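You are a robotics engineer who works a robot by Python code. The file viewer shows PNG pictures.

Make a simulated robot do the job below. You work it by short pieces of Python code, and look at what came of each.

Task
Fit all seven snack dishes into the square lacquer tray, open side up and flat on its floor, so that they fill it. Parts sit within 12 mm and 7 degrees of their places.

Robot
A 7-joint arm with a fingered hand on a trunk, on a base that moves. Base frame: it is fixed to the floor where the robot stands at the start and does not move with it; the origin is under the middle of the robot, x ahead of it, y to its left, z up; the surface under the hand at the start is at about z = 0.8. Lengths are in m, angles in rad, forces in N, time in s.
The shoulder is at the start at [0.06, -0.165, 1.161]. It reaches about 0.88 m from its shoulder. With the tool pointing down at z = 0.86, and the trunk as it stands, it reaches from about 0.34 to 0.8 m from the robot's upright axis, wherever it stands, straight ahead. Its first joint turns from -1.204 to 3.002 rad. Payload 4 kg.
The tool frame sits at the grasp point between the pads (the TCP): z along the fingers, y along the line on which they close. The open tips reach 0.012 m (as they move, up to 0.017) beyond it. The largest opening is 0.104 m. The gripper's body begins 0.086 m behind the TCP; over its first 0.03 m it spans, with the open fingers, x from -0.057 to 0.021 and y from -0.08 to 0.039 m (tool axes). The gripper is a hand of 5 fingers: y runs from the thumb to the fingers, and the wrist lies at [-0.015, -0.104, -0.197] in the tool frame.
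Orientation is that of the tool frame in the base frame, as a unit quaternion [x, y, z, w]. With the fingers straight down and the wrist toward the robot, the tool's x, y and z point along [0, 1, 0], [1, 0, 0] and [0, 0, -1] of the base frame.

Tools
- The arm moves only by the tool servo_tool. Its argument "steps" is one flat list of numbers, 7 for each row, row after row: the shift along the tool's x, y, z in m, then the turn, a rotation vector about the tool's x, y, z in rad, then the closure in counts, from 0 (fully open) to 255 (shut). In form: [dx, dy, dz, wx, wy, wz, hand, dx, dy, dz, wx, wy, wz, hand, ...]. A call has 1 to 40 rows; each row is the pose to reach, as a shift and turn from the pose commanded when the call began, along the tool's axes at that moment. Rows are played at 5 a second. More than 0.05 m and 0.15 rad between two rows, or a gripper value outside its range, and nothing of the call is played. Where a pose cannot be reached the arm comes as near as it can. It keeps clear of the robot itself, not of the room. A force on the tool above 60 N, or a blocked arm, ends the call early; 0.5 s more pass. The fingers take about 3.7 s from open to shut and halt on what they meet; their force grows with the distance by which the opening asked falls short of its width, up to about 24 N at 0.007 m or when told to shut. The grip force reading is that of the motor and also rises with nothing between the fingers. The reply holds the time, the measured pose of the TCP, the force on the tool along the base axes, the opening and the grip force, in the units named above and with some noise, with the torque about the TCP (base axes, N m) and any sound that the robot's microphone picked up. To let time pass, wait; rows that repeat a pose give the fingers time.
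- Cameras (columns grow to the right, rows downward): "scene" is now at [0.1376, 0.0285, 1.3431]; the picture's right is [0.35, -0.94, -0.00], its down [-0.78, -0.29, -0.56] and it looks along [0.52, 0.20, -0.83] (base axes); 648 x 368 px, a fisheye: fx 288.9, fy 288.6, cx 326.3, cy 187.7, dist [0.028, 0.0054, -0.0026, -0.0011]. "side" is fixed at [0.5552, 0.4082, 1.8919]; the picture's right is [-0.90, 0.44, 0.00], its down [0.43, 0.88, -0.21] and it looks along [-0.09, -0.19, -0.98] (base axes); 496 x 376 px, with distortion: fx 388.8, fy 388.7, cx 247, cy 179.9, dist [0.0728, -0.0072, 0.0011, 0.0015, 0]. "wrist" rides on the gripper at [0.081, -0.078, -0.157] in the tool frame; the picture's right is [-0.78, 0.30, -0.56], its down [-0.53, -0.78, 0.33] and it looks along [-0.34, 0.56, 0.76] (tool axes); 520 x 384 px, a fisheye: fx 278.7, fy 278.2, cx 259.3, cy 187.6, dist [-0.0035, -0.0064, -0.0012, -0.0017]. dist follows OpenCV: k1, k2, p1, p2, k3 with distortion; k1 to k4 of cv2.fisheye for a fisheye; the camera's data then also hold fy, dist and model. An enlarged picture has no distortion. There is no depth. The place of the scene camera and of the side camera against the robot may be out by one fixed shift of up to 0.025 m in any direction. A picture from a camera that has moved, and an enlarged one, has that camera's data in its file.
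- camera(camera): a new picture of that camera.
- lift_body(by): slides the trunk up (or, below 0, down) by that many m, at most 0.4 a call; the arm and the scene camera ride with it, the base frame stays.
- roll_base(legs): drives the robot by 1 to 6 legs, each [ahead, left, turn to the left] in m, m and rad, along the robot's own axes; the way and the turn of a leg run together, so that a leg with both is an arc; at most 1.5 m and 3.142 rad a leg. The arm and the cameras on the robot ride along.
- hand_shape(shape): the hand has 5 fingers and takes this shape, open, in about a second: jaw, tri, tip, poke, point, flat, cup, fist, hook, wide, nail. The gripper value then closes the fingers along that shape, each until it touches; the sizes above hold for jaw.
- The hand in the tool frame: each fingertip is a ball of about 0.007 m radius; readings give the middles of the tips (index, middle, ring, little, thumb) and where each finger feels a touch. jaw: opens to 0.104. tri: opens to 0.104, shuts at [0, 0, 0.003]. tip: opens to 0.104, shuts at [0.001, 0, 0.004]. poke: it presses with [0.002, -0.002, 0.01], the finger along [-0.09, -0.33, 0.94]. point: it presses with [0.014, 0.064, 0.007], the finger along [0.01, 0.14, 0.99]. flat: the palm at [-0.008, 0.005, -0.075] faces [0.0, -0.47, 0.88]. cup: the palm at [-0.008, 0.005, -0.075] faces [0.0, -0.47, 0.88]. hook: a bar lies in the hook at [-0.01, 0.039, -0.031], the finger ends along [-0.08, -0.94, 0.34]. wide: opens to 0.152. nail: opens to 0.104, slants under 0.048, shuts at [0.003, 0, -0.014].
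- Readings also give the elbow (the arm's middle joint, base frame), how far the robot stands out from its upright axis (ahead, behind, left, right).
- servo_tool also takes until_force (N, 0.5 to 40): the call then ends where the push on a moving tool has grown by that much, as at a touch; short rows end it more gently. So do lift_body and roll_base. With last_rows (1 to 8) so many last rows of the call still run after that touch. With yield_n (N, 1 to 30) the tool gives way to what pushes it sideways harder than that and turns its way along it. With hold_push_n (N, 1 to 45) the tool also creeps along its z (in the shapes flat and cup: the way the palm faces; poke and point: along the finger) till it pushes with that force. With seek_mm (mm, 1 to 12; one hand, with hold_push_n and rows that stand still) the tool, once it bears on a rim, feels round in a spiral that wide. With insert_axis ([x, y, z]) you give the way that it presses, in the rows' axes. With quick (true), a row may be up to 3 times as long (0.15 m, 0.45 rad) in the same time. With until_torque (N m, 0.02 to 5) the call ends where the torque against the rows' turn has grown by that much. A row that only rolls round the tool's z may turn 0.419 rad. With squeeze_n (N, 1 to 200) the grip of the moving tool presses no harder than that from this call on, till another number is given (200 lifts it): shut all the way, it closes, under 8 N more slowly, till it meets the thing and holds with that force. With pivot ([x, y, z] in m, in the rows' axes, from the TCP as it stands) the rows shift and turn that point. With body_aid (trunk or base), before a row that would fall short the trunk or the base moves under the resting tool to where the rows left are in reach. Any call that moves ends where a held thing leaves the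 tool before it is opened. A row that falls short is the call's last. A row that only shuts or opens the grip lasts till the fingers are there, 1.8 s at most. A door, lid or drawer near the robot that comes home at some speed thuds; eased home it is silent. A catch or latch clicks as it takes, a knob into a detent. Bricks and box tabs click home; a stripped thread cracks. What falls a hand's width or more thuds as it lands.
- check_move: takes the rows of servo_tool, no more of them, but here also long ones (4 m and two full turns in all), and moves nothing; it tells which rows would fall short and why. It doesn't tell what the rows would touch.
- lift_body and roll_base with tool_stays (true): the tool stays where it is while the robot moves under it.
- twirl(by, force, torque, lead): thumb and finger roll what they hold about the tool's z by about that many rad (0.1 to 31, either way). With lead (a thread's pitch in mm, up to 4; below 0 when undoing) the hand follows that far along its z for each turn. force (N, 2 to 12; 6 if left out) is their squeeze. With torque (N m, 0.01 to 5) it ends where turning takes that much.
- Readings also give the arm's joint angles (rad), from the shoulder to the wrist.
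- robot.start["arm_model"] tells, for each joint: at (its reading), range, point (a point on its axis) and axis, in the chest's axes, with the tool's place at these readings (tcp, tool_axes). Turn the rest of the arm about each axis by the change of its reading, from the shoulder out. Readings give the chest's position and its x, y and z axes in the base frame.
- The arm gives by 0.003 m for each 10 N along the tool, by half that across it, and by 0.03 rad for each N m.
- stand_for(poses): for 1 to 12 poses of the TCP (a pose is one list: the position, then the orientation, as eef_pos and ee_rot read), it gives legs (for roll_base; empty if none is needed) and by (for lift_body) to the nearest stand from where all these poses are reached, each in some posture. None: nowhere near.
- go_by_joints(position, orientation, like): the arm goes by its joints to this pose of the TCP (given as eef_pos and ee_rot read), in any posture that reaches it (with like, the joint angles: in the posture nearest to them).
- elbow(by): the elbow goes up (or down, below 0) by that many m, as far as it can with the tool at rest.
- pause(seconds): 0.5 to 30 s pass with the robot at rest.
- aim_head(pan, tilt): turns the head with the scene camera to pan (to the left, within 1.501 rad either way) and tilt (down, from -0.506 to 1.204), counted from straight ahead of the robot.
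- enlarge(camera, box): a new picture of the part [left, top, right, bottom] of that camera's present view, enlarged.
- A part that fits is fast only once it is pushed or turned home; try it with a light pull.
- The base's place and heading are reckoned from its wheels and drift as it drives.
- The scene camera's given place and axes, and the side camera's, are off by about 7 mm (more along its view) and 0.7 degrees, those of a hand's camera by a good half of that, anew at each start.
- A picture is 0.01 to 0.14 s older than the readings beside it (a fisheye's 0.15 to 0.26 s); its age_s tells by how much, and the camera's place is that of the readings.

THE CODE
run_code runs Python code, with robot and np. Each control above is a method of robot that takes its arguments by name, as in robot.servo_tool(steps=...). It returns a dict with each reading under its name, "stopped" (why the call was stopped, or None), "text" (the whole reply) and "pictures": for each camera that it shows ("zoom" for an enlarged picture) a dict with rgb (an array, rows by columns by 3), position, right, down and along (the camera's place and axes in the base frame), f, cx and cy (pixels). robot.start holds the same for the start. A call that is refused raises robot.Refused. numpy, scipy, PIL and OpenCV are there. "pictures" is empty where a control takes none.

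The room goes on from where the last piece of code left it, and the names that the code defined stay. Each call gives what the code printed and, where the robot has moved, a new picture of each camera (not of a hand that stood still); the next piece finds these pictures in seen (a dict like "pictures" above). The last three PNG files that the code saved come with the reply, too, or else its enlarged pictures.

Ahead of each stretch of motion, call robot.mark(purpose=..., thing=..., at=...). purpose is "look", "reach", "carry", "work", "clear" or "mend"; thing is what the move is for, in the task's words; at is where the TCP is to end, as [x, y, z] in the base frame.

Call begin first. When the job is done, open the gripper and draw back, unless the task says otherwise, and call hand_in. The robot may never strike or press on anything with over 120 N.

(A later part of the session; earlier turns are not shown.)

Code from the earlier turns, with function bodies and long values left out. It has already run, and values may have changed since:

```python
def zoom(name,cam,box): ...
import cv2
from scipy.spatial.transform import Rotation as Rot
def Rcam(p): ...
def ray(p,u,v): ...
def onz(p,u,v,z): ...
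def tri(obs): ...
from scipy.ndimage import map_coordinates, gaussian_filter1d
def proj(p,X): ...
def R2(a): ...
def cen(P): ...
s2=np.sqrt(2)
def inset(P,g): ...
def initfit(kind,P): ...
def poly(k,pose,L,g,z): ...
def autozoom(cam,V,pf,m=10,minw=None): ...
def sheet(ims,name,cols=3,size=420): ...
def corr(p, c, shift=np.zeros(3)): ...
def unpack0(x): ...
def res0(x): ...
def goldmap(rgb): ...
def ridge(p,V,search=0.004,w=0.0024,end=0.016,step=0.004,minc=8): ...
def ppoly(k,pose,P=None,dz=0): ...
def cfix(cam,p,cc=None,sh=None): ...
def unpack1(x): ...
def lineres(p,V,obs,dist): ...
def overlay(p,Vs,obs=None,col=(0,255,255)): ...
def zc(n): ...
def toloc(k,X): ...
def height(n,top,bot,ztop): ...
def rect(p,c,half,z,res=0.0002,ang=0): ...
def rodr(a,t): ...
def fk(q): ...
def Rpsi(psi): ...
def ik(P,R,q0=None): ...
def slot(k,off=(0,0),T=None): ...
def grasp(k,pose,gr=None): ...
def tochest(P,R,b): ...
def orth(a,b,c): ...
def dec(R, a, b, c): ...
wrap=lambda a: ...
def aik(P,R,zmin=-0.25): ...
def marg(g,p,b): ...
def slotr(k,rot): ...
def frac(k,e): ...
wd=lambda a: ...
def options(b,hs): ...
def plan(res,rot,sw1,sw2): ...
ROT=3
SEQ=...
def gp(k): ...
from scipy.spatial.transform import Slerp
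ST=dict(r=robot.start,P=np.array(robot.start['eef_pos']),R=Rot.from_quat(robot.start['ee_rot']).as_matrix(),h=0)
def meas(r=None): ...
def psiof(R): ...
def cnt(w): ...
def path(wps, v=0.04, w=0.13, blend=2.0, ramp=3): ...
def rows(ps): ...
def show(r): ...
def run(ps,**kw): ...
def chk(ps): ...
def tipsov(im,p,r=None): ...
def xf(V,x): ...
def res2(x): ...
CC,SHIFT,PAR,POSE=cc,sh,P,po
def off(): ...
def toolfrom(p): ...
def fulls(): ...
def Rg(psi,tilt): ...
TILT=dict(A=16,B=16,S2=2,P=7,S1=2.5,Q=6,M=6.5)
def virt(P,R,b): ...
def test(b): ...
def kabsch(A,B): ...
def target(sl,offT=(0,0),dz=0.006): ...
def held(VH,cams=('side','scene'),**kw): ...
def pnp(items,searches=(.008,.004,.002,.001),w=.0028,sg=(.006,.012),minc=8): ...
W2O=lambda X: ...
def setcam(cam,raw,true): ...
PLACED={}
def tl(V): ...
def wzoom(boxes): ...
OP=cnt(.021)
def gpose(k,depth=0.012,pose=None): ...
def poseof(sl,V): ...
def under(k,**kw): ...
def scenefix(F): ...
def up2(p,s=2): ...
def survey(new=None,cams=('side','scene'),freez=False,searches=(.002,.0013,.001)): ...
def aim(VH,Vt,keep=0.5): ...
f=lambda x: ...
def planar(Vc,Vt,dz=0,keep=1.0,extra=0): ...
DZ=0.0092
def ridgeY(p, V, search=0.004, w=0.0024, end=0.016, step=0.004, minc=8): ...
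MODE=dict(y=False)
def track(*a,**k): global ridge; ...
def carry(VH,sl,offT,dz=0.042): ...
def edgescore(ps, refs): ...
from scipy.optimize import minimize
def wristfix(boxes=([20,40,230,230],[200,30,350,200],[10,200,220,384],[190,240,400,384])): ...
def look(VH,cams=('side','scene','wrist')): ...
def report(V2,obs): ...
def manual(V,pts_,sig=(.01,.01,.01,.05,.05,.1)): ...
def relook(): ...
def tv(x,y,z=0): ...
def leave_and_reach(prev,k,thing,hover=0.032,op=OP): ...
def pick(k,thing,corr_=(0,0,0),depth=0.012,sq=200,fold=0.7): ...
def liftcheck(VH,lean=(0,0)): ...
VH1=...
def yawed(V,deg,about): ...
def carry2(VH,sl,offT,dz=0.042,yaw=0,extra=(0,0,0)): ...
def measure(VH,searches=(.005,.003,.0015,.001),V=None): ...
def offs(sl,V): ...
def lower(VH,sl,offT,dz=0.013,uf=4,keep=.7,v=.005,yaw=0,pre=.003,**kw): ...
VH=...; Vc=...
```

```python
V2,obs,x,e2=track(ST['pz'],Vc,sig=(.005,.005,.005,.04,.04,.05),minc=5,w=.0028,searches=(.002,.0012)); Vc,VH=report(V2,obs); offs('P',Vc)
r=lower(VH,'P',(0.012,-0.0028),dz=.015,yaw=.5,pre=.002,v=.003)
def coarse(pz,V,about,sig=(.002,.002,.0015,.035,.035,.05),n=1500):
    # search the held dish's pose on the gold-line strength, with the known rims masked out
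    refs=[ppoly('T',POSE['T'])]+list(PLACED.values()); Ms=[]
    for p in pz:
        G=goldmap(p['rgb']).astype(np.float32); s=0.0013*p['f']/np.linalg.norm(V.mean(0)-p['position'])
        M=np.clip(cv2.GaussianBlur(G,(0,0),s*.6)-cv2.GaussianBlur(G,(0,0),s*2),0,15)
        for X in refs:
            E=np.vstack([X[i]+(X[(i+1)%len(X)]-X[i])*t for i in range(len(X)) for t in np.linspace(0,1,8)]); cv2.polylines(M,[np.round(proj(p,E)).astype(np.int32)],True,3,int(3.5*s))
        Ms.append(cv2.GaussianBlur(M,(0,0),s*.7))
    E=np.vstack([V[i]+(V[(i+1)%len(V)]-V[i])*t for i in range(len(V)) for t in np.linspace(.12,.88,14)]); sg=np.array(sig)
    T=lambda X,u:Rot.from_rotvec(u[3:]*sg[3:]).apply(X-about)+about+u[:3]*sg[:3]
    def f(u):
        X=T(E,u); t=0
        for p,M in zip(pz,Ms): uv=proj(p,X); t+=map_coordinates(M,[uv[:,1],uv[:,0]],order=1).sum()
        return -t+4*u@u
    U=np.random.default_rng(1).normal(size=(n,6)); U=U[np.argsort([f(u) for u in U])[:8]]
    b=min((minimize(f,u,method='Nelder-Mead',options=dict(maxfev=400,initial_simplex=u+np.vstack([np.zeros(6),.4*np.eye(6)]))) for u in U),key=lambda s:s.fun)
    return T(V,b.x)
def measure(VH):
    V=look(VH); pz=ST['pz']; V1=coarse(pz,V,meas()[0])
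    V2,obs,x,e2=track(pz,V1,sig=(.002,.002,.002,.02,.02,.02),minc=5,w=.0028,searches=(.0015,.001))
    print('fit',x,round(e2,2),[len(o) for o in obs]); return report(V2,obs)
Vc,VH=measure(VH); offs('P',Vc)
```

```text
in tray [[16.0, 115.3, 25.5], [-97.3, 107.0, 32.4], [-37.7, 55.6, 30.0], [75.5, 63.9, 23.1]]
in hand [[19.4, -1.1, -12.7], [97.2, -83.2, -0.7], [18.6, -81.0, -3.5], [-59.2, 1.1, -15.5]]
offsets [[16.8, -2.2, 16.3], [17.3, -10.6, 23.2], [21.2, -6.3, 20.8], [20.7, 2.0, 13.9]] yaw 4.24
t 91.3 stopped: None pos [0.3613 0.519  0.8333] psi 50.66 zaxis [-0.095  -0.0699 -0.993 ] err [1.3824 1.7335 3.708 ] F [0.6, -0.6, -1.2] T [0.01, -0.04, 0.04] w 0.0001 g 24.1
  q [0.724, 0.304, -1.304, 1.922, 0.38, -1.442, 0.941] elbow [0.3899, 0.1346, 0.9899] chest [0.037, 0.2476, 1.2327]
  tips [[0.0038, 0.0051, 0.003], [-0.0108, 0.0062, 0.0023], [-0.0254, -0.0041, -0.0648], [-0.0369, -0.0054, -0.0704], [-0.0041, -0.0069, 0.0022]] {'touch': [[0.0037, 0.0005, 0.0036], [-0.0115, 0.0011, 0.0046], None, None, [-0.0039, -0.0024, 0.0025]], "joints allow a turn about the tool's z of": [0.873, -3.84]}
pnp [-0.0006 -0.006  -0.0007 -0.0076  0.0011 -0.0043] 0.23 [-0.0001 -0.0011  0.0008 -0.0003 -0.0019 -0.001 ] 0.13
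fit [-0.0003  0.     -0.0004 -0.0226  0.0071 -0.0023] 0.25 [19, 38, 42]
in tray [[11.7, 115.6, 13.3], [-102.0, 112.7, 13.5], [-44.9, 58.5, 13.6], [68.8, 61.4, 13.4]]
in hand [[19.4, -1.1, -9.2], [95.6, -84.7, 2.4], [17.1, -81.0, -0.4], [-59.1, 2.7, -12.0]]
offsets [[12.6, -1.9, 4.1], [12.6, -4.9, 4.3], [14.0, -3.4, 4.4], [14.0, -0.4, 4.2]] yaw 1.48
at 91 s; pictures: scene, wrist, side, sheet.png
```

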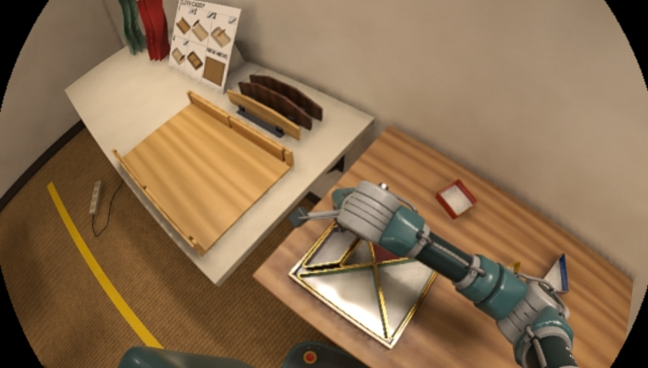

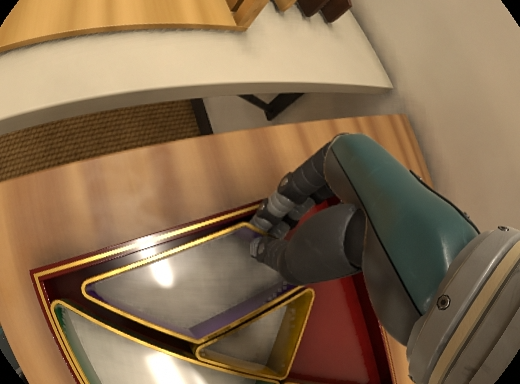

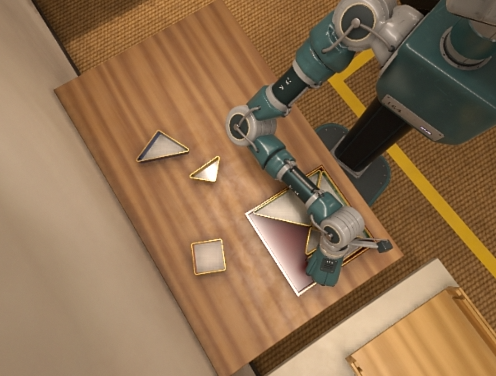

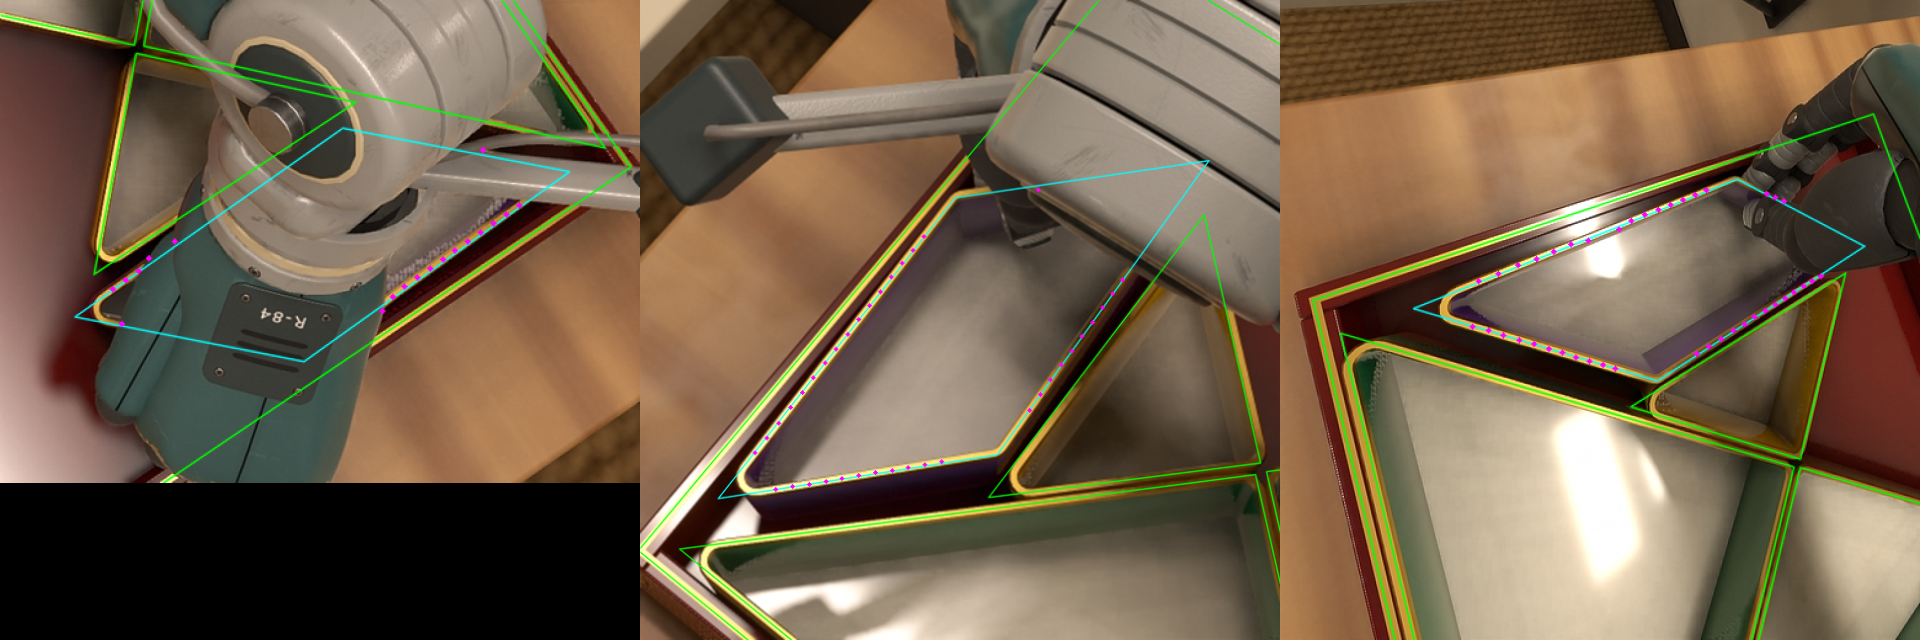

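```python
Pt,Rt=planar(Vc,target('P',(0.0008,-0.0033)),dz=-0.001)
r=run(path([(Pt,Rt,255,.003),(Pt-[0,0,.0038],Rt,255,.0015)],w=.02,blend=1),until_force=4)
Vc,VH=measure(VH); offs('P',Vc)
```

```text
move [-11.8  -3.2  -1. ] -1.48
t 93.2 stopped: None pos [0.3497 0.5162 0.8271] psi 49.32 zaxis [-0.0981 -0.0637 -0.9931] err [1.6001 2.1302 2.308 ] F [0.4, -0.6, 0.2] T [0.03, -0.03, 0.0] w 0.0001 g 23.9
  q [0.709, 0.3, -1.332, 1.939, 0.344, -1.452, 0.991] elbow [0.3895, 0.1316, 0.9847] chest [0.0353, 0.2482, 1.2327]
  tips [[0.0038, 0.0051, 0.003], [-0.0108, 0.0062, 0.0023], [-0.0254, -0.0041, -0.0648], [-0.0369, -0.0054, -0.0704], [-0.0041, -0.0069, 0.0022]] {'touch': [[0.0033, -0.0005, 0.0036], [-0.0104, 0.0013, 0.0036], None, None, [-0.0037, -0.0026, 0.0014]], "joints allow a turn about the tool's z of": [0.873, -3.84]}
pnp [-0.0007 -0.002  -0.0016 -0.005  -0.001  -0.0024] 0.26 [-0.0001 -0.001   0.0009 -0.0002 -0.0019 -0.001 ] 0.19
fit [-0.0002 -0.0001  0.0006  0.0116 -0.0096 -0.0015] 0.12 [20, 32, 42]
in tray [[-1.0, 114.4, 9.3], [-114.8, 113.9, 9.5], [-58.9, 58.5, 9.3], [54.9, 58.9, 9.1]]
in hand [[20.2, -2.3, -11.1], [96.2, -86.1, 0.6], [17.7, -82.2, -2.2], [-58.4, 1.5, -14.0]]
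offsets [[-0.2, -3.2, 0.1], [-0.2, -3.6, 0.3], [0.1, -3.4, 0.1], [0.1, -3.0, -0.1]] yaw 0.22
at 93 s; pictures: scene, wrist, side, sheet.png
```

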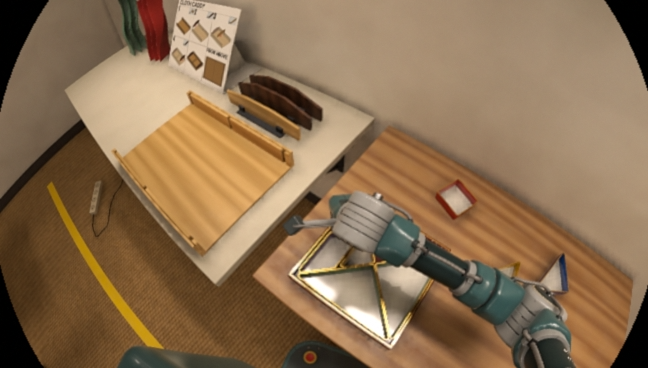

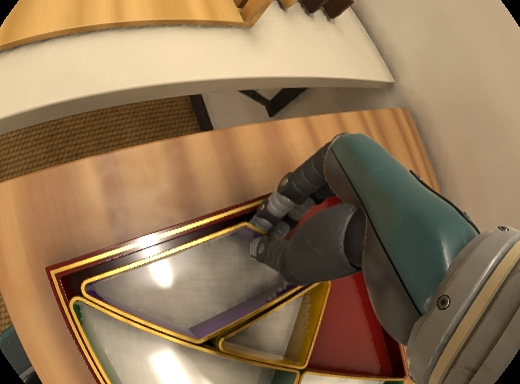

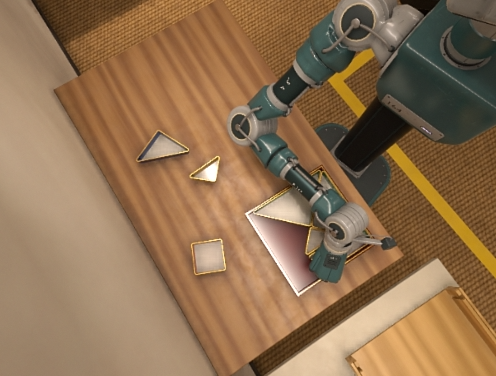

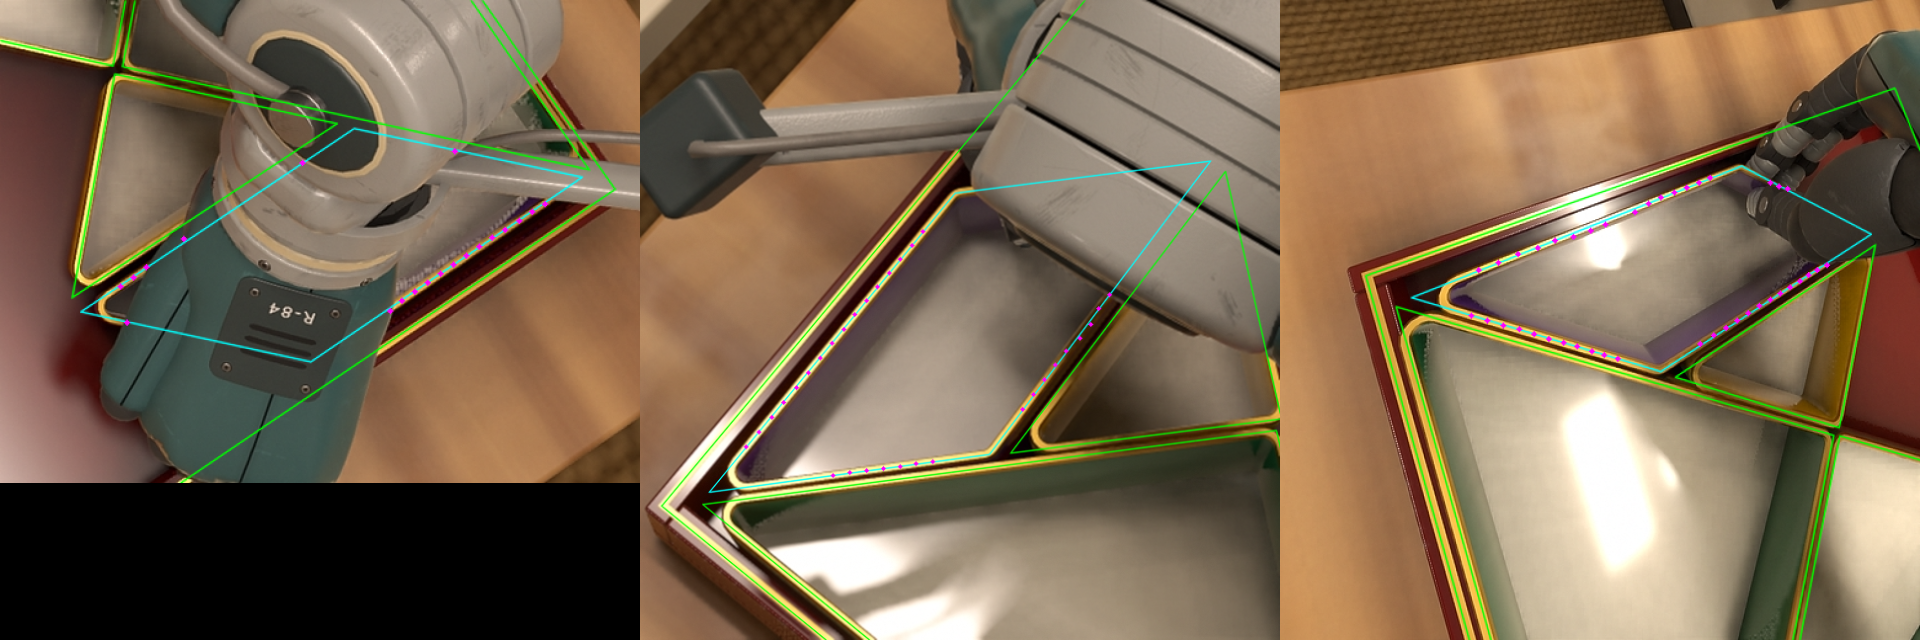

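```python
def uvz(u,v,z): return tv((u-v)/s2,(u+v)/s2,z)
SEQ['S1']=('S2',1,1,.62,True); TILT['S1']=2
newP=poseof('P',Vc); op=cnt(.014); P0_,R0_=ST['P'].copy(),ST['R'].copy()
Pg,Rq=gpose('S1')
robot.mark(purpose='clear',thing='purple parallelogram snack dish',at=list(P0_+[0,0,.035]))
r=run([(P0_+uvz(*a),R0_,op) for a in [(-.3,0,0),(-.7,0,.3),(-2,0,1),(-3.2,-1.5,5),(-3.2,-3,12),(-3,-4,23),(-3,-5,35)]])
ST['P']=ST['P']+0.7*(meas()[0]-ST['P'])
ps_=path([(ST['P']+tv(10,-15,7),ST['R'],OP),(Pg+[0,0,.052],Rq,OP),(Pg+[0,0,.032],Rq,OP,.010)])
t=robot.check_move(steps=rows(ps_+[(Pg,Rq,OP)]))['text'].split('\n')[0]; print(t)
if r['stopped'] is None and t.startswith('every'):
    robot.mark(purpose='reach',thing='near small yellow snack dish',at=list(Pg)); run(ps_)
    survey({'P':newP}); MODE['y']=True; x=under('S1',searches=(.003,.002,.001)); MODE['y']=False
```

```text
t 96.0 stopped: None pos [0.3499 0.5104 0.8631] psi 49.32 zaxis [-0.1026 -0.0642 -0.9927] err [-0.2943  1.7721  3.308 ] F [0.4, 0.0, 0.4] T [0.02, -0.01, 0.0] w 0.0158 g 0.0
  q [0.744, 0.304, -1.285, 2.016, 0.398, -1.543, 0.986] elbow [0.3968, 0.1369, 0.9928] chest [0.0353, 0.2483, 1.2327]
  tips [[0.0092, 0.0143, 0.0041], [-0.0092, 0.0145, 0.0045], [-0.025, -0.007, -0.0549], [-0.0362, -0.0073, -0.0612], [0.0005, -0.0148, 0.0022]] {"joints allow a turn about the tool's z of": [0.698, -4.014]}
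every row is in reach
t 99.2 stopped: None pos [0.5543 0.1702 0.8514] psi 54.94 zaxis [-0.0242 -0.0301 -0.9993] err [ 2.0178 -1.279  -1.3871] F [-0.3, 0.5, 0.8] T [0.03, -0.03, 0.01] w 0.0212 g 0.0
  q [0.639, 1.382, -1.11, 1.972, 1.169, -0.611, 0.103] elbow [0.3376, -0.1622, 1.1719] chest [0.0366, 0.2447, 1.232]
  tips [[0.0094, 0.017, 0.0043], [-0.008, 0.0166, 0.0033], [-0.025, -0.007, -0.0549], [-0.0362, -0.0073, -0.0612], [0.0002, -0.0184, 0.0032]] {"joints allow a turn about the tool's z of": [2.618, -3.142]}
scene [-0.0003 -0.0009  0.0011 -0.0001 -0.0013 -0.0009] 0.14
A off mm [-1.3 -1.6] deg -0.12 z 9.2 res 0.16 [48, 48]
B off mm [-1.9 -0.8] deg -0.30 z 9.2 res 0.09 [45, 41]
S1 off mm [ 0.4 -4.6] deg -0.13 z 9.2 res 0.21 [38, 38]
P off mm [-0.2 -3.8] deg -0.10 z 9.2 res 0.28 [54, 44]
under S1 [ 0.002  -0.0024 -0.0012 -0.      0.0001  0.0032] 0.012320554609235361 22
at 99 s; pictures: scene, wrist, side, survey.png, under.png
```

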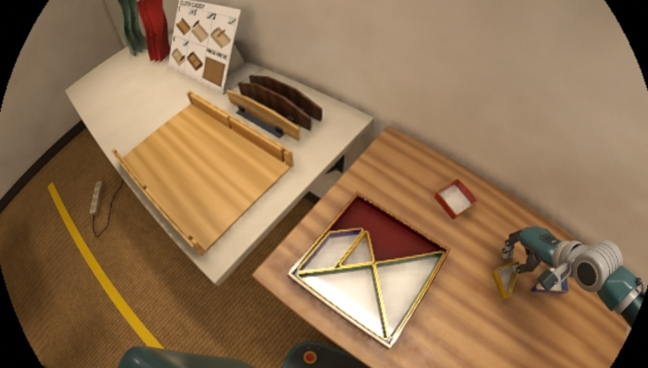

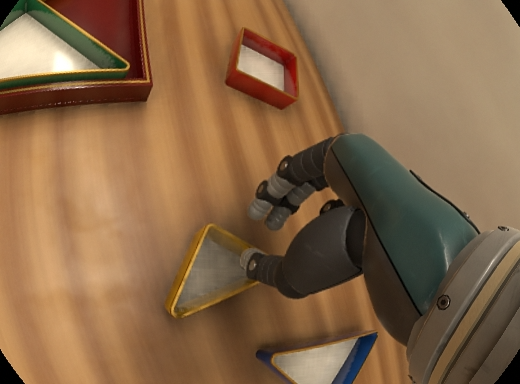

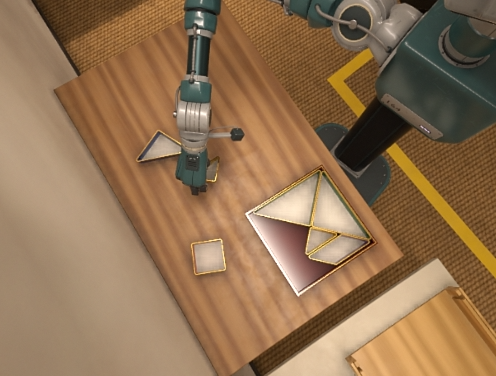

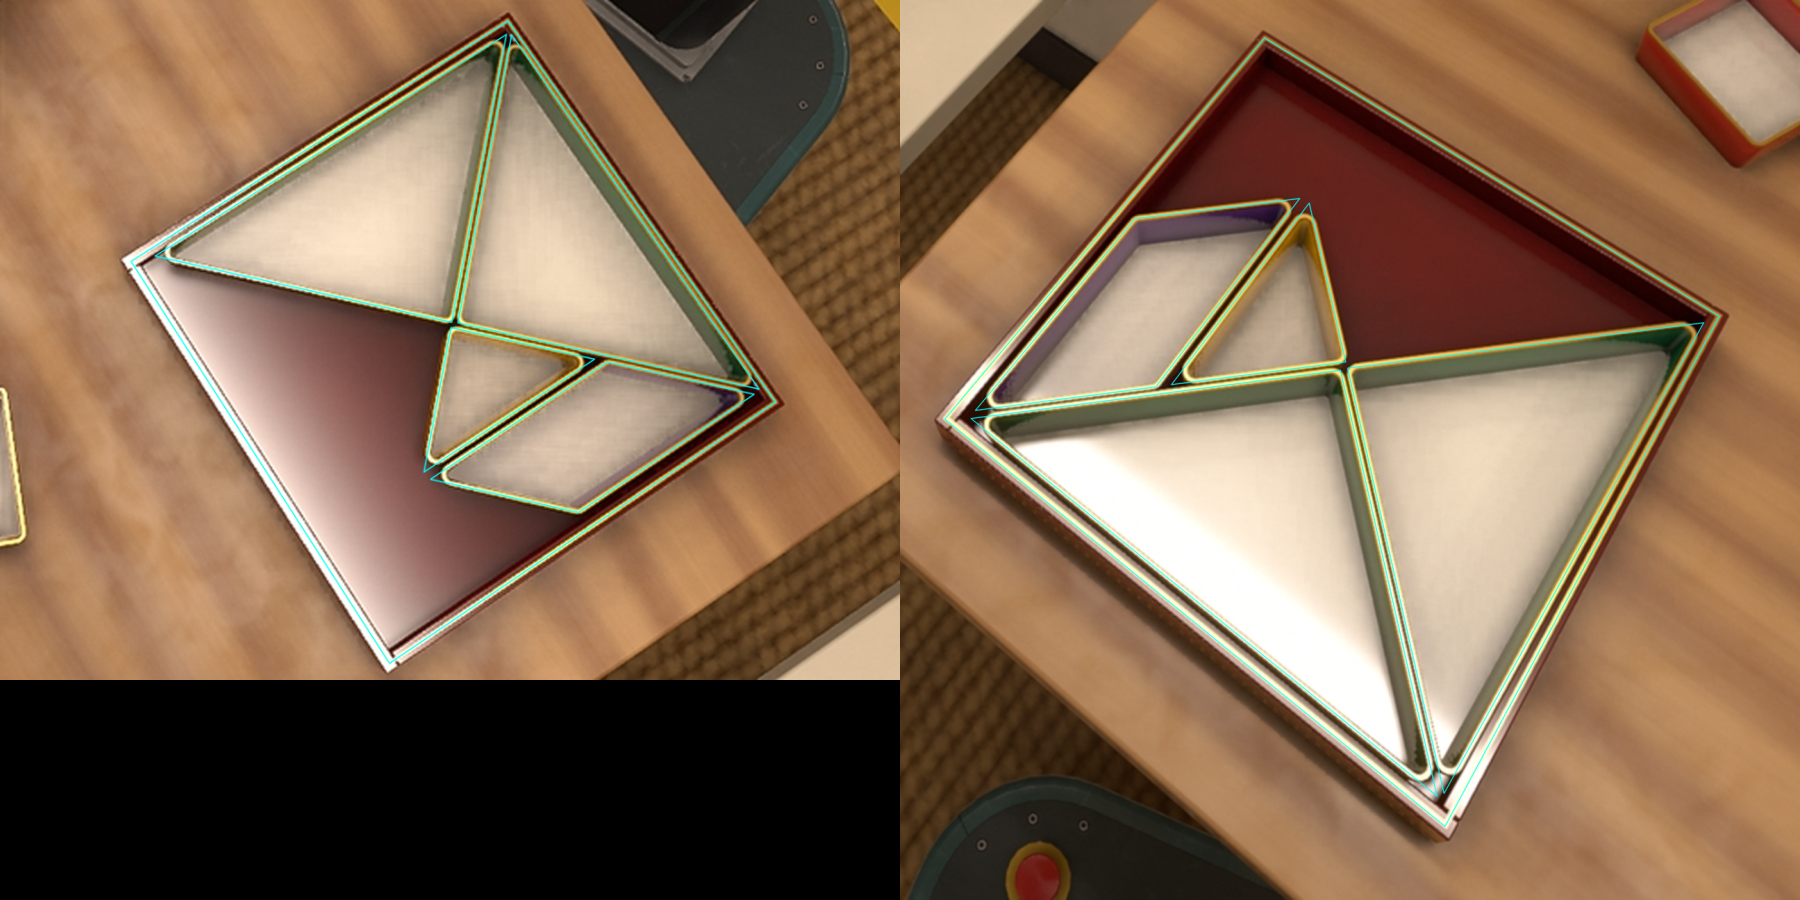

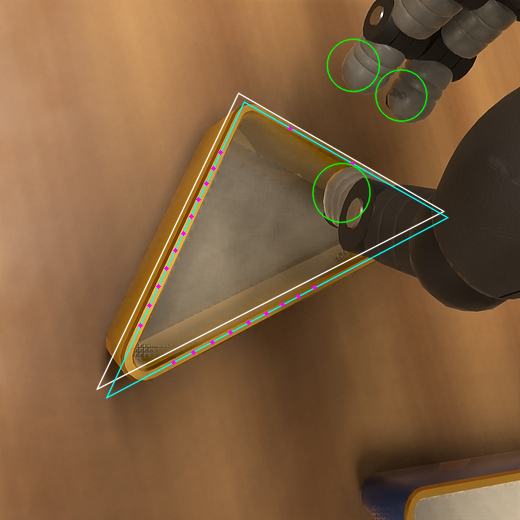

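```python
VH=pick('S1','near small yellow snack dish',np.array([.0005,-.0007,0.0005]),sq=18)
if VH is not None and carry(VH,'S2',(-0.009,0.024),dz=.044):
    Vc,VH2=report(look(VH),[None]*3)
```

```text
t 101.0 stopped: None pos [0.5523 0.1717 0.8209] psi 55.56 zaxis [-0.0211 -0.0207 -0.9996] err [-0.4822  0.921  -0.3871] F [-0.1, 0.2, -0.1] T [0.03, 0.0, -0.01] w 0.0212 g 0.1
  q [0.595, 1.335, -1.131, 1.918, 1.121, -0.55, 0.099] elbow [0.3392, -0.1557, 1.1556] chest [0.0367, 0.2447, 1.232]
  tips [[0.0094, 0.017, 0.0043], [-0.008, 0.0166, 0.0033], [-0.025, -0.007, -0.0549], [-0.0362, -0.0073, -0.0612], [0.0002, -0.0184, 0.0032]] {"joints allow a turn about the tool's z of": [2.618, 0.0]}
t 102.9 stopped: None pos [0.5513 0.1732 0.8213] psi 55.56 zaxis [-0.0211 -0.0207 -0.9996] err [-1.4822  2.421   0.0129] F [0.4, -0.9, -0.7] T [-0.03, 0.03, 0.0] w 0.001 g 18.6
  q [0.593, 1.337, -1.131, 1.922, 1.117, -0.552, 0.101] elbow [0.3389, -0.1546, 1.1547] chest [0.0366, 0.2447, 1.232]
  tips [[0.0081, 0.0065, 0.0036], [-0.0138, 0.0038, 0.0022], [-0.0249, -0.0088, -0.0609], [-0.0357, -0.0078, -0.0675], [-0.0013, -0.0069, 0.003]] {'mean force': [-0.12, -0.12, 0.16], 'touch': [[0.0078, 0.0018, 0.0031], [-0.0131, -0.0009, 0.0031], None, None, [-0.0014, -0.0029, 0.0038]], "joints allow a turn about the tool's z of": [2.618, 0.0]}
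21 every row is in reach
t 107.6 stopped: None pos [0.42   0.4075 0.8644] psi 142.36 zaxis [ 0.0151 -0.0171 -0.9997] err [-2.3233 -0.3711 -0.432 ] F [0.3, 0.1, -0.2] T [0.0, 0.01, 0.01] w 0.0 g 17.4
  q [0.939, 0.628, -1.234, 1.738, 1.623, -1.299, -1.126] elbow [0.4439, 0.0482, 1.0681] chest [0.0358, 0.2479, 1.2324]
  tips [[0.0082, 0.0053, 0.0031], [-0.0053, 0.0046, 0.0045], [-0.0253, -0.0044, -0.0662], [-0.0361, -0.0056, -0.0698], [-0.0006, -0.0069, 0.0029]] {'touch': [[0.0082, 0.0003, 0.0029], [-0.0057, 0.0007, 0.0045], None, None, [-0.0007, -0.0024, 0.0029]], "joints allow a turn about the tool's z of": [2.967, -2.443]}
pnp [ 0.0016 -0.0043 -0.     -0.0026  0.002   0.0006] 0.17 [ 0.0005 -0.0016  0.0013 -0.0009 -0.0024 -0.0002] 0.14
in tray [[104.1, -88.1, 44.6], [104.0, 21.5, 45.5], [49.2, -33.3, 45.1]]
in hand [[27.0, -75.3, -8.2], [-50.9, 1.7, -11.2], [26.6, 2.1, -10.5]]
at 108 s; pictures: scene, wrist, side, sheet.png
```

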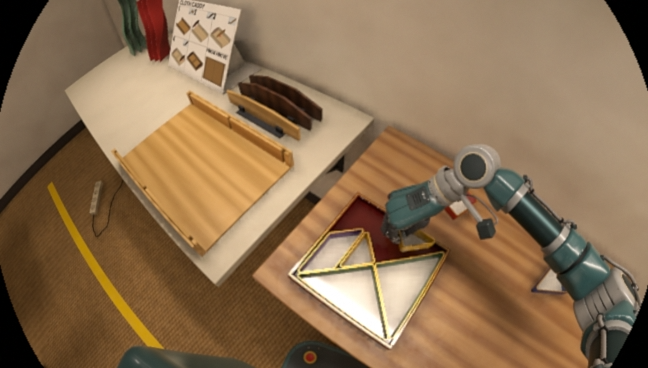

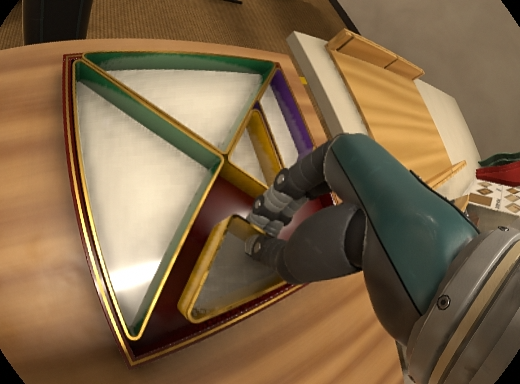

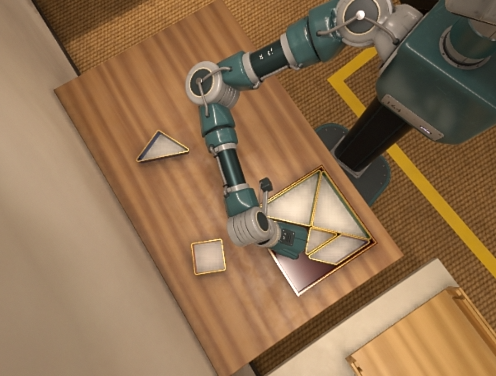

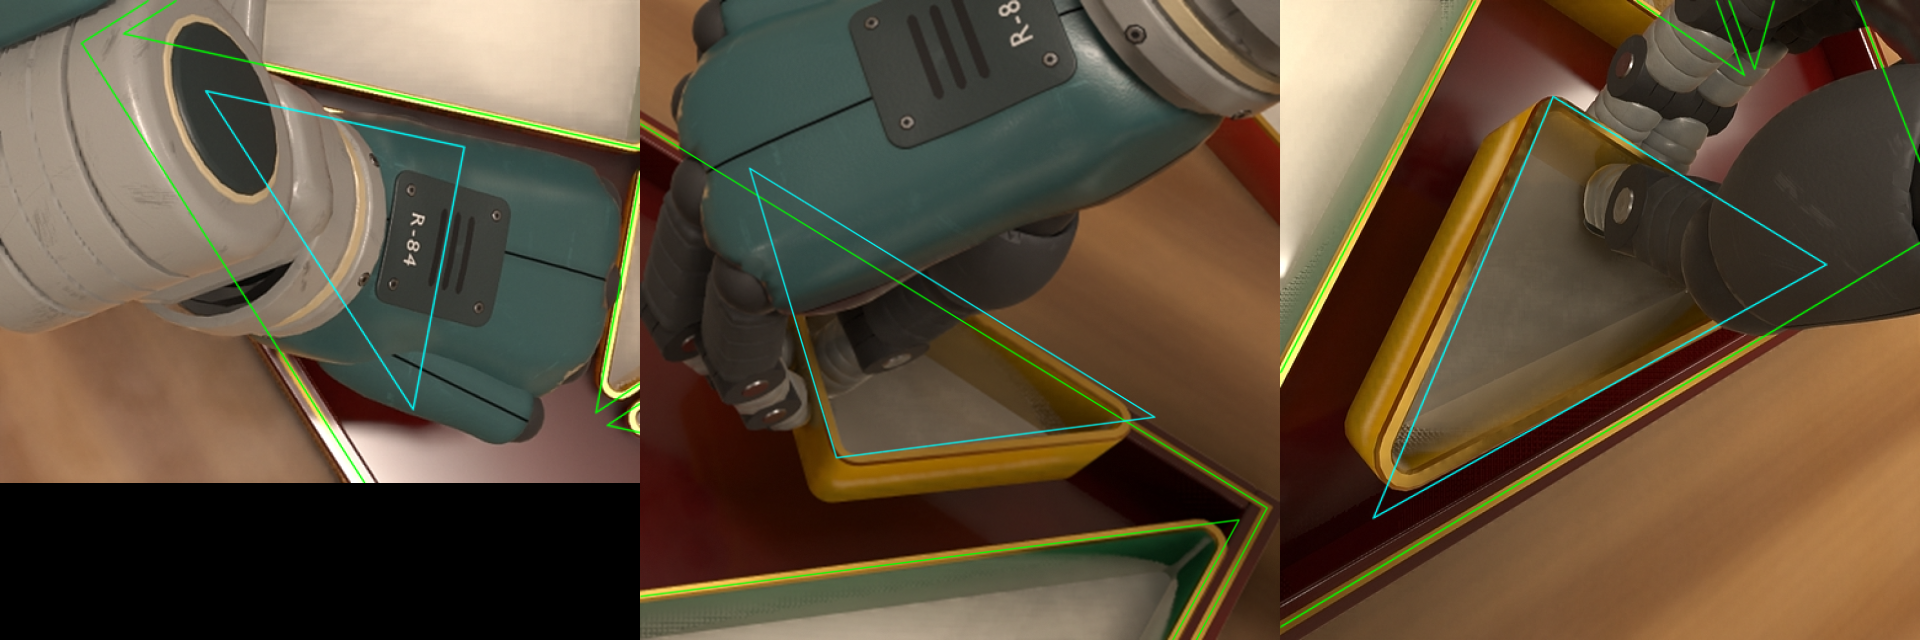

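```python
Vc,VH=manual(Vc,[(2,1527,137),(2,1470,258),(2,1395,420),(0,1430,472),(0,1570,400),(0,1700,332),(1,1590,122),(1,1635,150),
(2,870,461),(2,1090,434),(0,1100,395),(0,990,322),(1,830,430),(1,805,330)],sig=(.01,.01,.01,.1,.1,.1)); offs('S2',Vc)
Pa,Ra=aim(VH,target('S2',(-0.008,0.021),dz=.022),.7); Pb,Rb=aim(VH,target('S2',(-0.003,0.008),dz=.0135),.7)
r=run(path([(Pa,Ra,255,.005),(Pb,Rb,255,.004)],w=.03,blend=1),until_force=4)
Vc,VH2=report(relook(),[None]*3)
```

```text
[-0.0004 -0.0018 -0.0005  0.0522  0.0132 -0.0104] [-0.3  0.9  0.1  0.1 -0.1  0.5  0.2 -0.  -0.1  0.1 -0.   0.1 -0.   0.1]
in tray [[102.9, -89.9, 41.0], [104.0, 19.5, 47.8], [48.6, -34.7, 44.9]]
in hand [[29.1, -75.7, -4.6], [-49.4, 0.2, -13.4], [28.0, 1.6, -10.2]]
offsets [[-14.7, 24.7, 31.8], [-13.5, 24.5, 38.6], [-14.1, 25.1, 35.7]] yaw -0.57
t 110.2 stopped: None pos [0.4329 0.3925 0.8331] psi 142.77 zaxis [ 0.0319 -0.0778 -0.9965] err [-1.8056  0.8499  0.7316] F [0.5, 0.4, -0.7] T [0.0, -0.02, 0.03] w 0.0 g 18.2
  q [0.939, 0.627, -1.288, 1.669, 1.6, -1.302, -1.175] elbow [0.4439, 0.0444, 1.0665] chest [0.0378, 0.246, 1.2309]
  tips [[0.0084, 0.006, 0.0042], [-0.0069, 0.0054, 0.0035], [-0.0253, -0.0044, -0.0662], [-0.0361, -0.0056, -0.0698], [0.0017, -0.0072, 0.0031]] {'touch': [[0.0099, 0.0015, 0.0041], [-0.0073, -0.0007, 0.0042], None, None, [-0.0006, -0.0024, 0.0028]], "joints allow a turn about the tool's z of": [2.618, -2.443]}
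pnp [ 0.0027 -0.0028  0.0009 -0.0017 -0.0005 -0.0008] 0.26 [-0.0002 -0.0012  0.0013 -0.0003 -0.0013 -0.0006] 0.12
in tray [[115.1, -105.7, 13.8], [115.2, 3.9, 13.7], [60.4, -50.9, 13.7]]
in hand [[28.6, -76.4, -3.7], [-49.8, -0.2, -12.6], [27.7, 0.9, -9.3]]
at 110 s; pictures: scene, wrist, side, sheet.png
```

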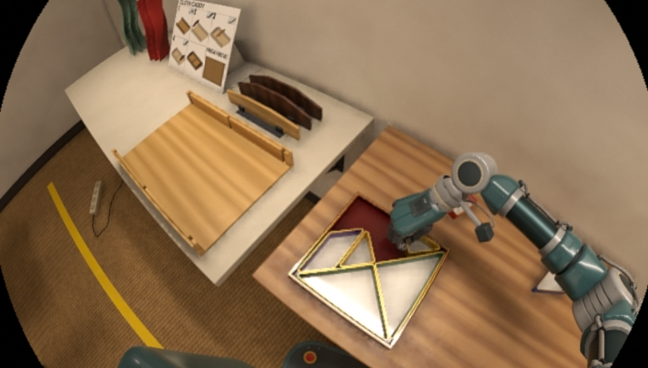

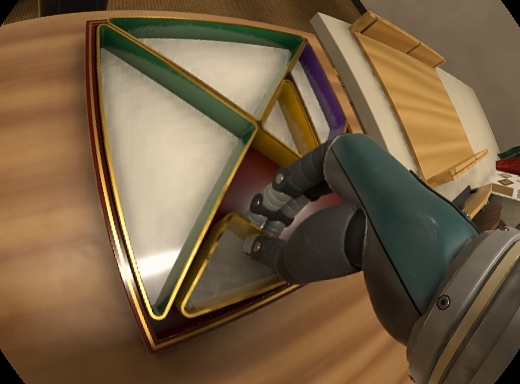

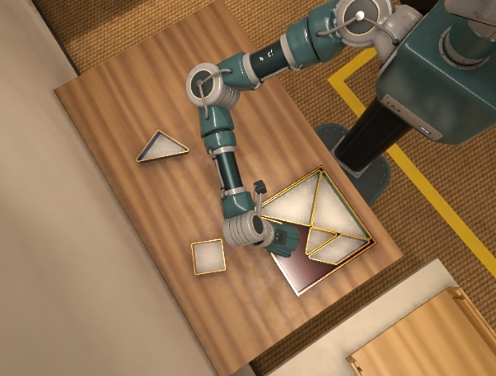

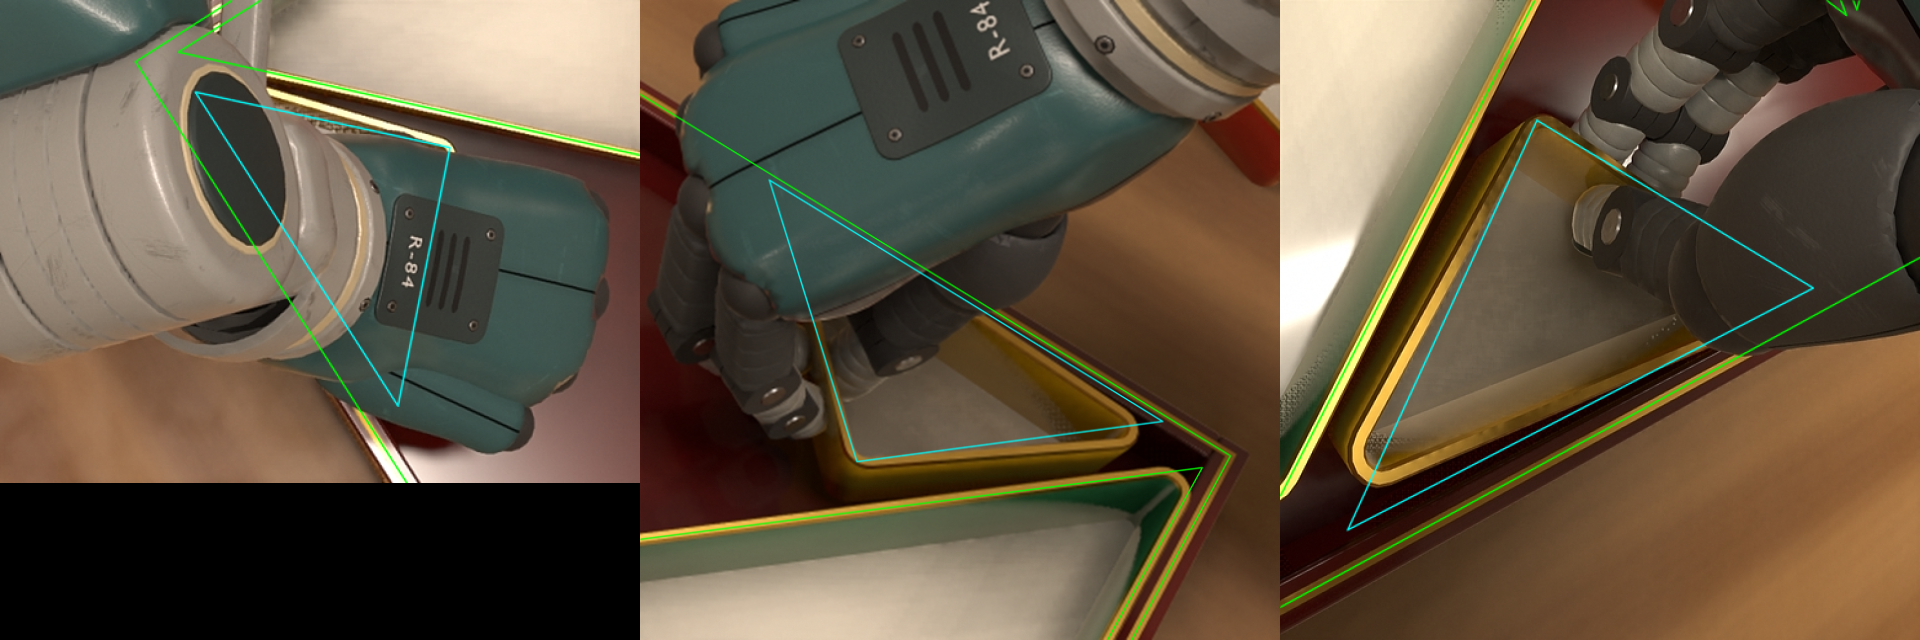

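```python
Vc,VH=manual(Vc,[(2,1505,172),(2,1440,293),(2,1368,425),(0,1410,465),(0,1560,402),(0,1680,352),(1,1570,135),(1,1620,167),
(2,890,460),(2,1090,446),(0,1100,401),(0,990,326),(1,843,420),(1,822,340),(2,290,98),(2,360,118),(2,430,138)],sig=(.01,.01,.01,.1,.1,.1)); offs('S2',Vc)
Pt,Rt=aim(VH,target('S2',(0.0013,-0.0055),dz=DZ+.003),1)
r=run(path([(Pt,Rt,255,.003),(Pt-[0,0,.0038],Rt,255,.0015)],w=.025,blend=1),until_force=4)
Vc,VH2=report(relook(),[None]*3)
```

```text
[-0.0015 -0.002   0.0001 -0.0234  0.0523 -0.0607] [-0.2 -0.1  0.  -0.   0.4  0.3  0.   0.1  0.1 -0.1  0.2  0.4  0.5  0.2 -0.2  0.6 -0.1]
in tray [[110.1, -108.5, 13.9], [116.7, 0.8, 11.8], [58.7, -50.5, 15.7]]
in hand [[34.1, -74.7, -3.7], [-48.7, -3.3, -10.4], [28.6, 2.2, -11.4]]
offsets [[-7.5, 6.1, 4.7], [-0.9, 5.9, 2.6], [-4.0, 9.3, 6.5]] yaw -3.48
t 112.8 stopped: stopped in row 9: the force on the tool changed by as much as was asked; the commanded pose now lies on the row's line, as far along as the tool got pos [0.4389 0.3793 0.8286] psi 146.26 zaxis [ 0.089  -0.0521 -0.9947] err [0. 0. 0.] F [-0.4, -0.6, 0.9] T [-0.02, 0.0, -0.02] w 0.0 g 18.7
  q [0.934, 0.66, -1.29, 1.696, 1.574, -1.3, -1.25] elbow [0.4425, 0.0348, 1.0702] chest [0.0374, 0.2458, 1.2309]
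  tips [[0.0084, 0.006, 0.0042], [-0.0069, 0.0054, 0.0035], [-0.0253, -0.0044, -0.0662], [-0.0361, -0.0056, -0.0698], [0.0017, -0.0072, 0.0031]] {'touch': [[0.0101, 0.002, 0.0039], [-0.0072, -0.0001, 0.0042], None, None, [0.0007, -0.0021, 0.0035]], "joints allow a turn about the tool's z of": [3.316, -2.443], 'stopped in row 9': "the force on the tool changed by as much as was asked; the commanded pose now lies on the row's line, as far along as the tool got"}
pnp [ 0.002  -0.0036  0.0008 -0.0032 -0.001  -0.0008] 0.25 [-0.0005 -0.0015  0.0014 -0.0006 -0.0008 -0.0009] 0.13
in tray [[119.5, -120.9, 10.7], [119.4, -11.3, 10.4], [64.6, -66.2, 10.5]]
in hand [[33.8, -75.7, -4.4], [-49.1, -4.4, -10.9], [28.2, 1.2, -12.0]]
at 113 s; pictures: scene, wrist, side, sheet.png
```

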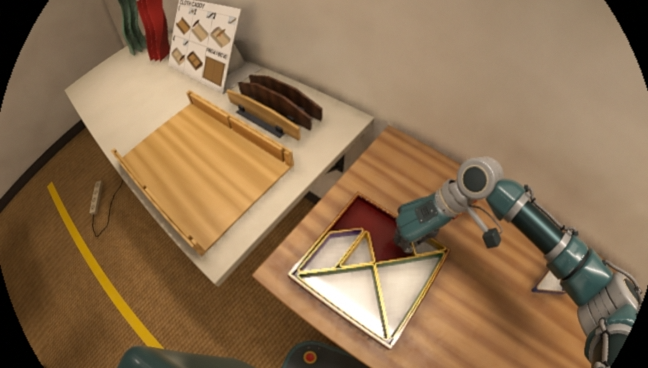

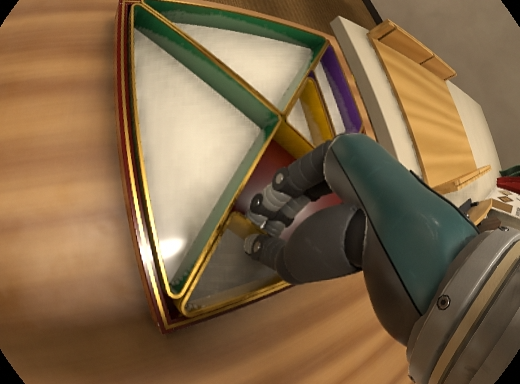

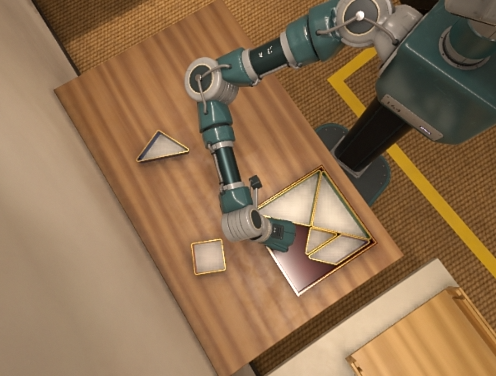

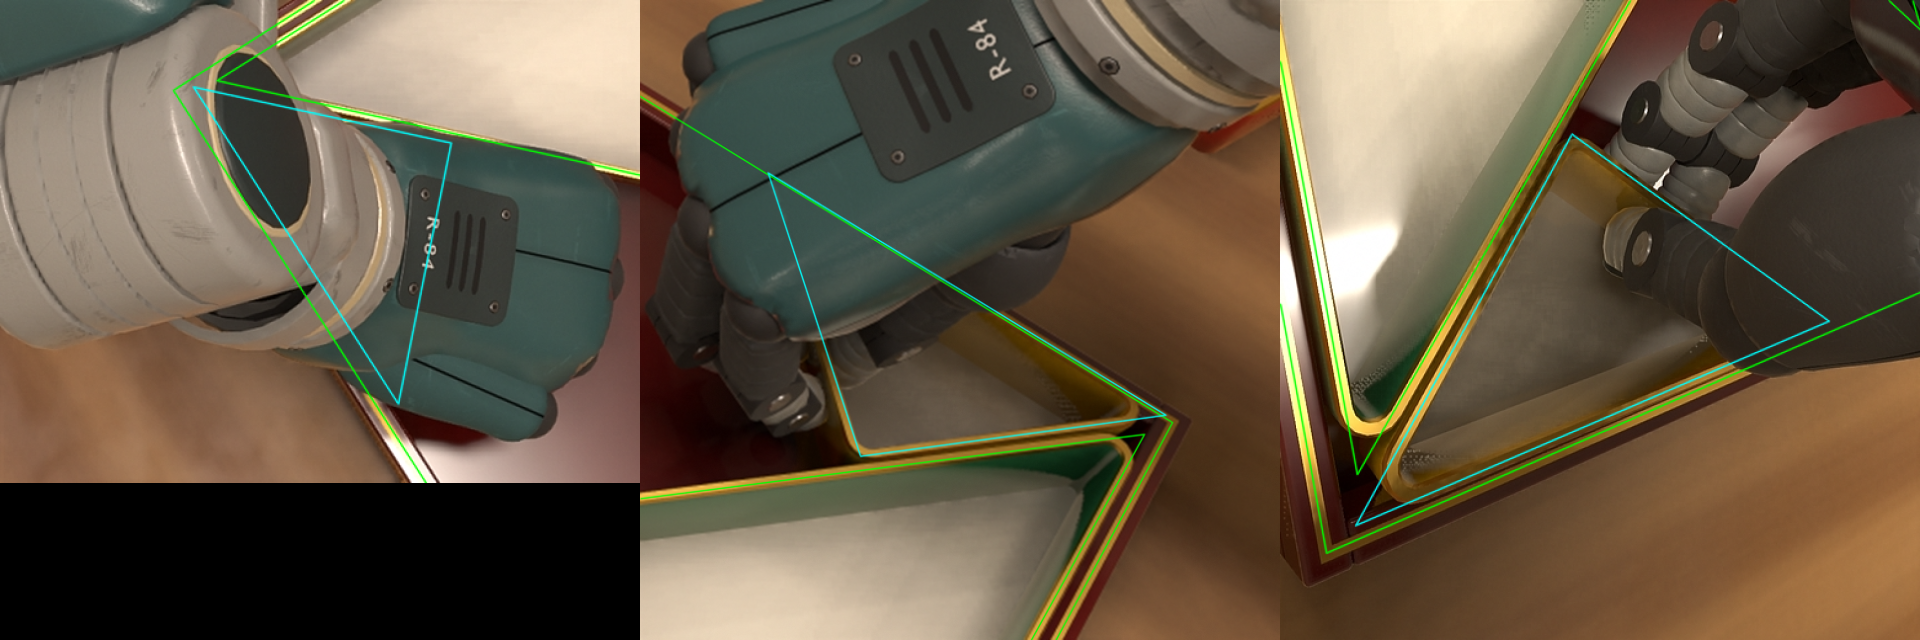

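```python
SEQ['Q']=('Q',0,3,.58,True); TILT['Q']=7
newS=poseof('S2',target('S2',(0.0012,-.006)))
if leave_and_reach('near small yellow snack dish','Q','red square snack dish',op=cnt(.015)):
    FREE=['M']; survey({'S2':newS}); x=under('Q',searches=(.005,.002,.001))
```

```text
every row is in reach
t 114.3 stopped: None pos [0.4388 0.379  0.8281] psi 146.26 zaxis [ 0.0907 -0.0511 -0.9946] err [-0.1 -0.3 -0.5] F [-0.9, 0.3, -0.4] T [-0.01, 0.01, 0.02] w 0.0152 g 0.0
  q [0.932, 0.661, -1.29, 1.7, 1.573, -1.299, -1.25] elbow [0.4417, 0.0346, 1.0658] chest [0.0377, 0.2459, 1.2309]
  tips [[0.0087, 0.0145, 0.0047], [-0.0085, 0.0142, 0.0043], [-0.0252, -0.0052, -0.0572], [-0.0368, -0.0079, -0.0632], [0.0003, -0.0161, 0.0028]] {'mean force': [-0.26, 0.0, 0.25], "joints allow a turn about the tool's z of": [3.316, -2.443]}
t 118.5 stopped: None pos [0.6359 0.4083 0.8515] psi 73.28 zaxis [-0.0318 -0.1205 -0.9922] err [ 1.6948  1.3155 -1.1796] F [-0.2, -0.2, 0.8] T [-0.03, -0.01, 0.01] w 0.0205 g 0.0
  q [1.014, 0.606, -1.173, 1.353, 1.232, -1.018, -0.239] elbow [0.455, 0.0557, 1.0842] chest [0.0368, 0.2466, 1.2322]
  tips [[0.0103, 0.0173, 0.0033], [-0.0086, 0.0168, 0.0037], [-0.0245, -0.0079, -0.055], [-0.0367, -0.0086, -0.0621], [-0.0002, -0.0181, 0.0032]] {"joints allow a turn about the tool's z of": [2.793, -1.222]}
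scene [-0.0009 -0.0029  0.0015 -0.0031 -0.0002 -0.0001] 0.16
A off mm [-1.2 -1.4] deg -0.14 z 9.2 res 0.21 [48, 48]
B off mm [-1.9 -0.8] deg -0.33 z 9.2 res 0.10 [45, 45]
S1 off mm [ 0.5 -4.5] deg -0.14 z 9.2 res 0.21 [38, 38]
P off mm [-0.2 -3.8] deg -0.13 z 9.2 res 0.27 [54, 43]
S2 off mm [ 2.  -6.9] deg -0.05 z 9.2 res 0.64 [38, 38]
under Q [-0.0001 -0.0026 -0.0016  0.0001  0.0012  0.0016] 0.09268992153213641 45
at 118 s; pictures: scene, wrist, side, survey.png, under.png
```

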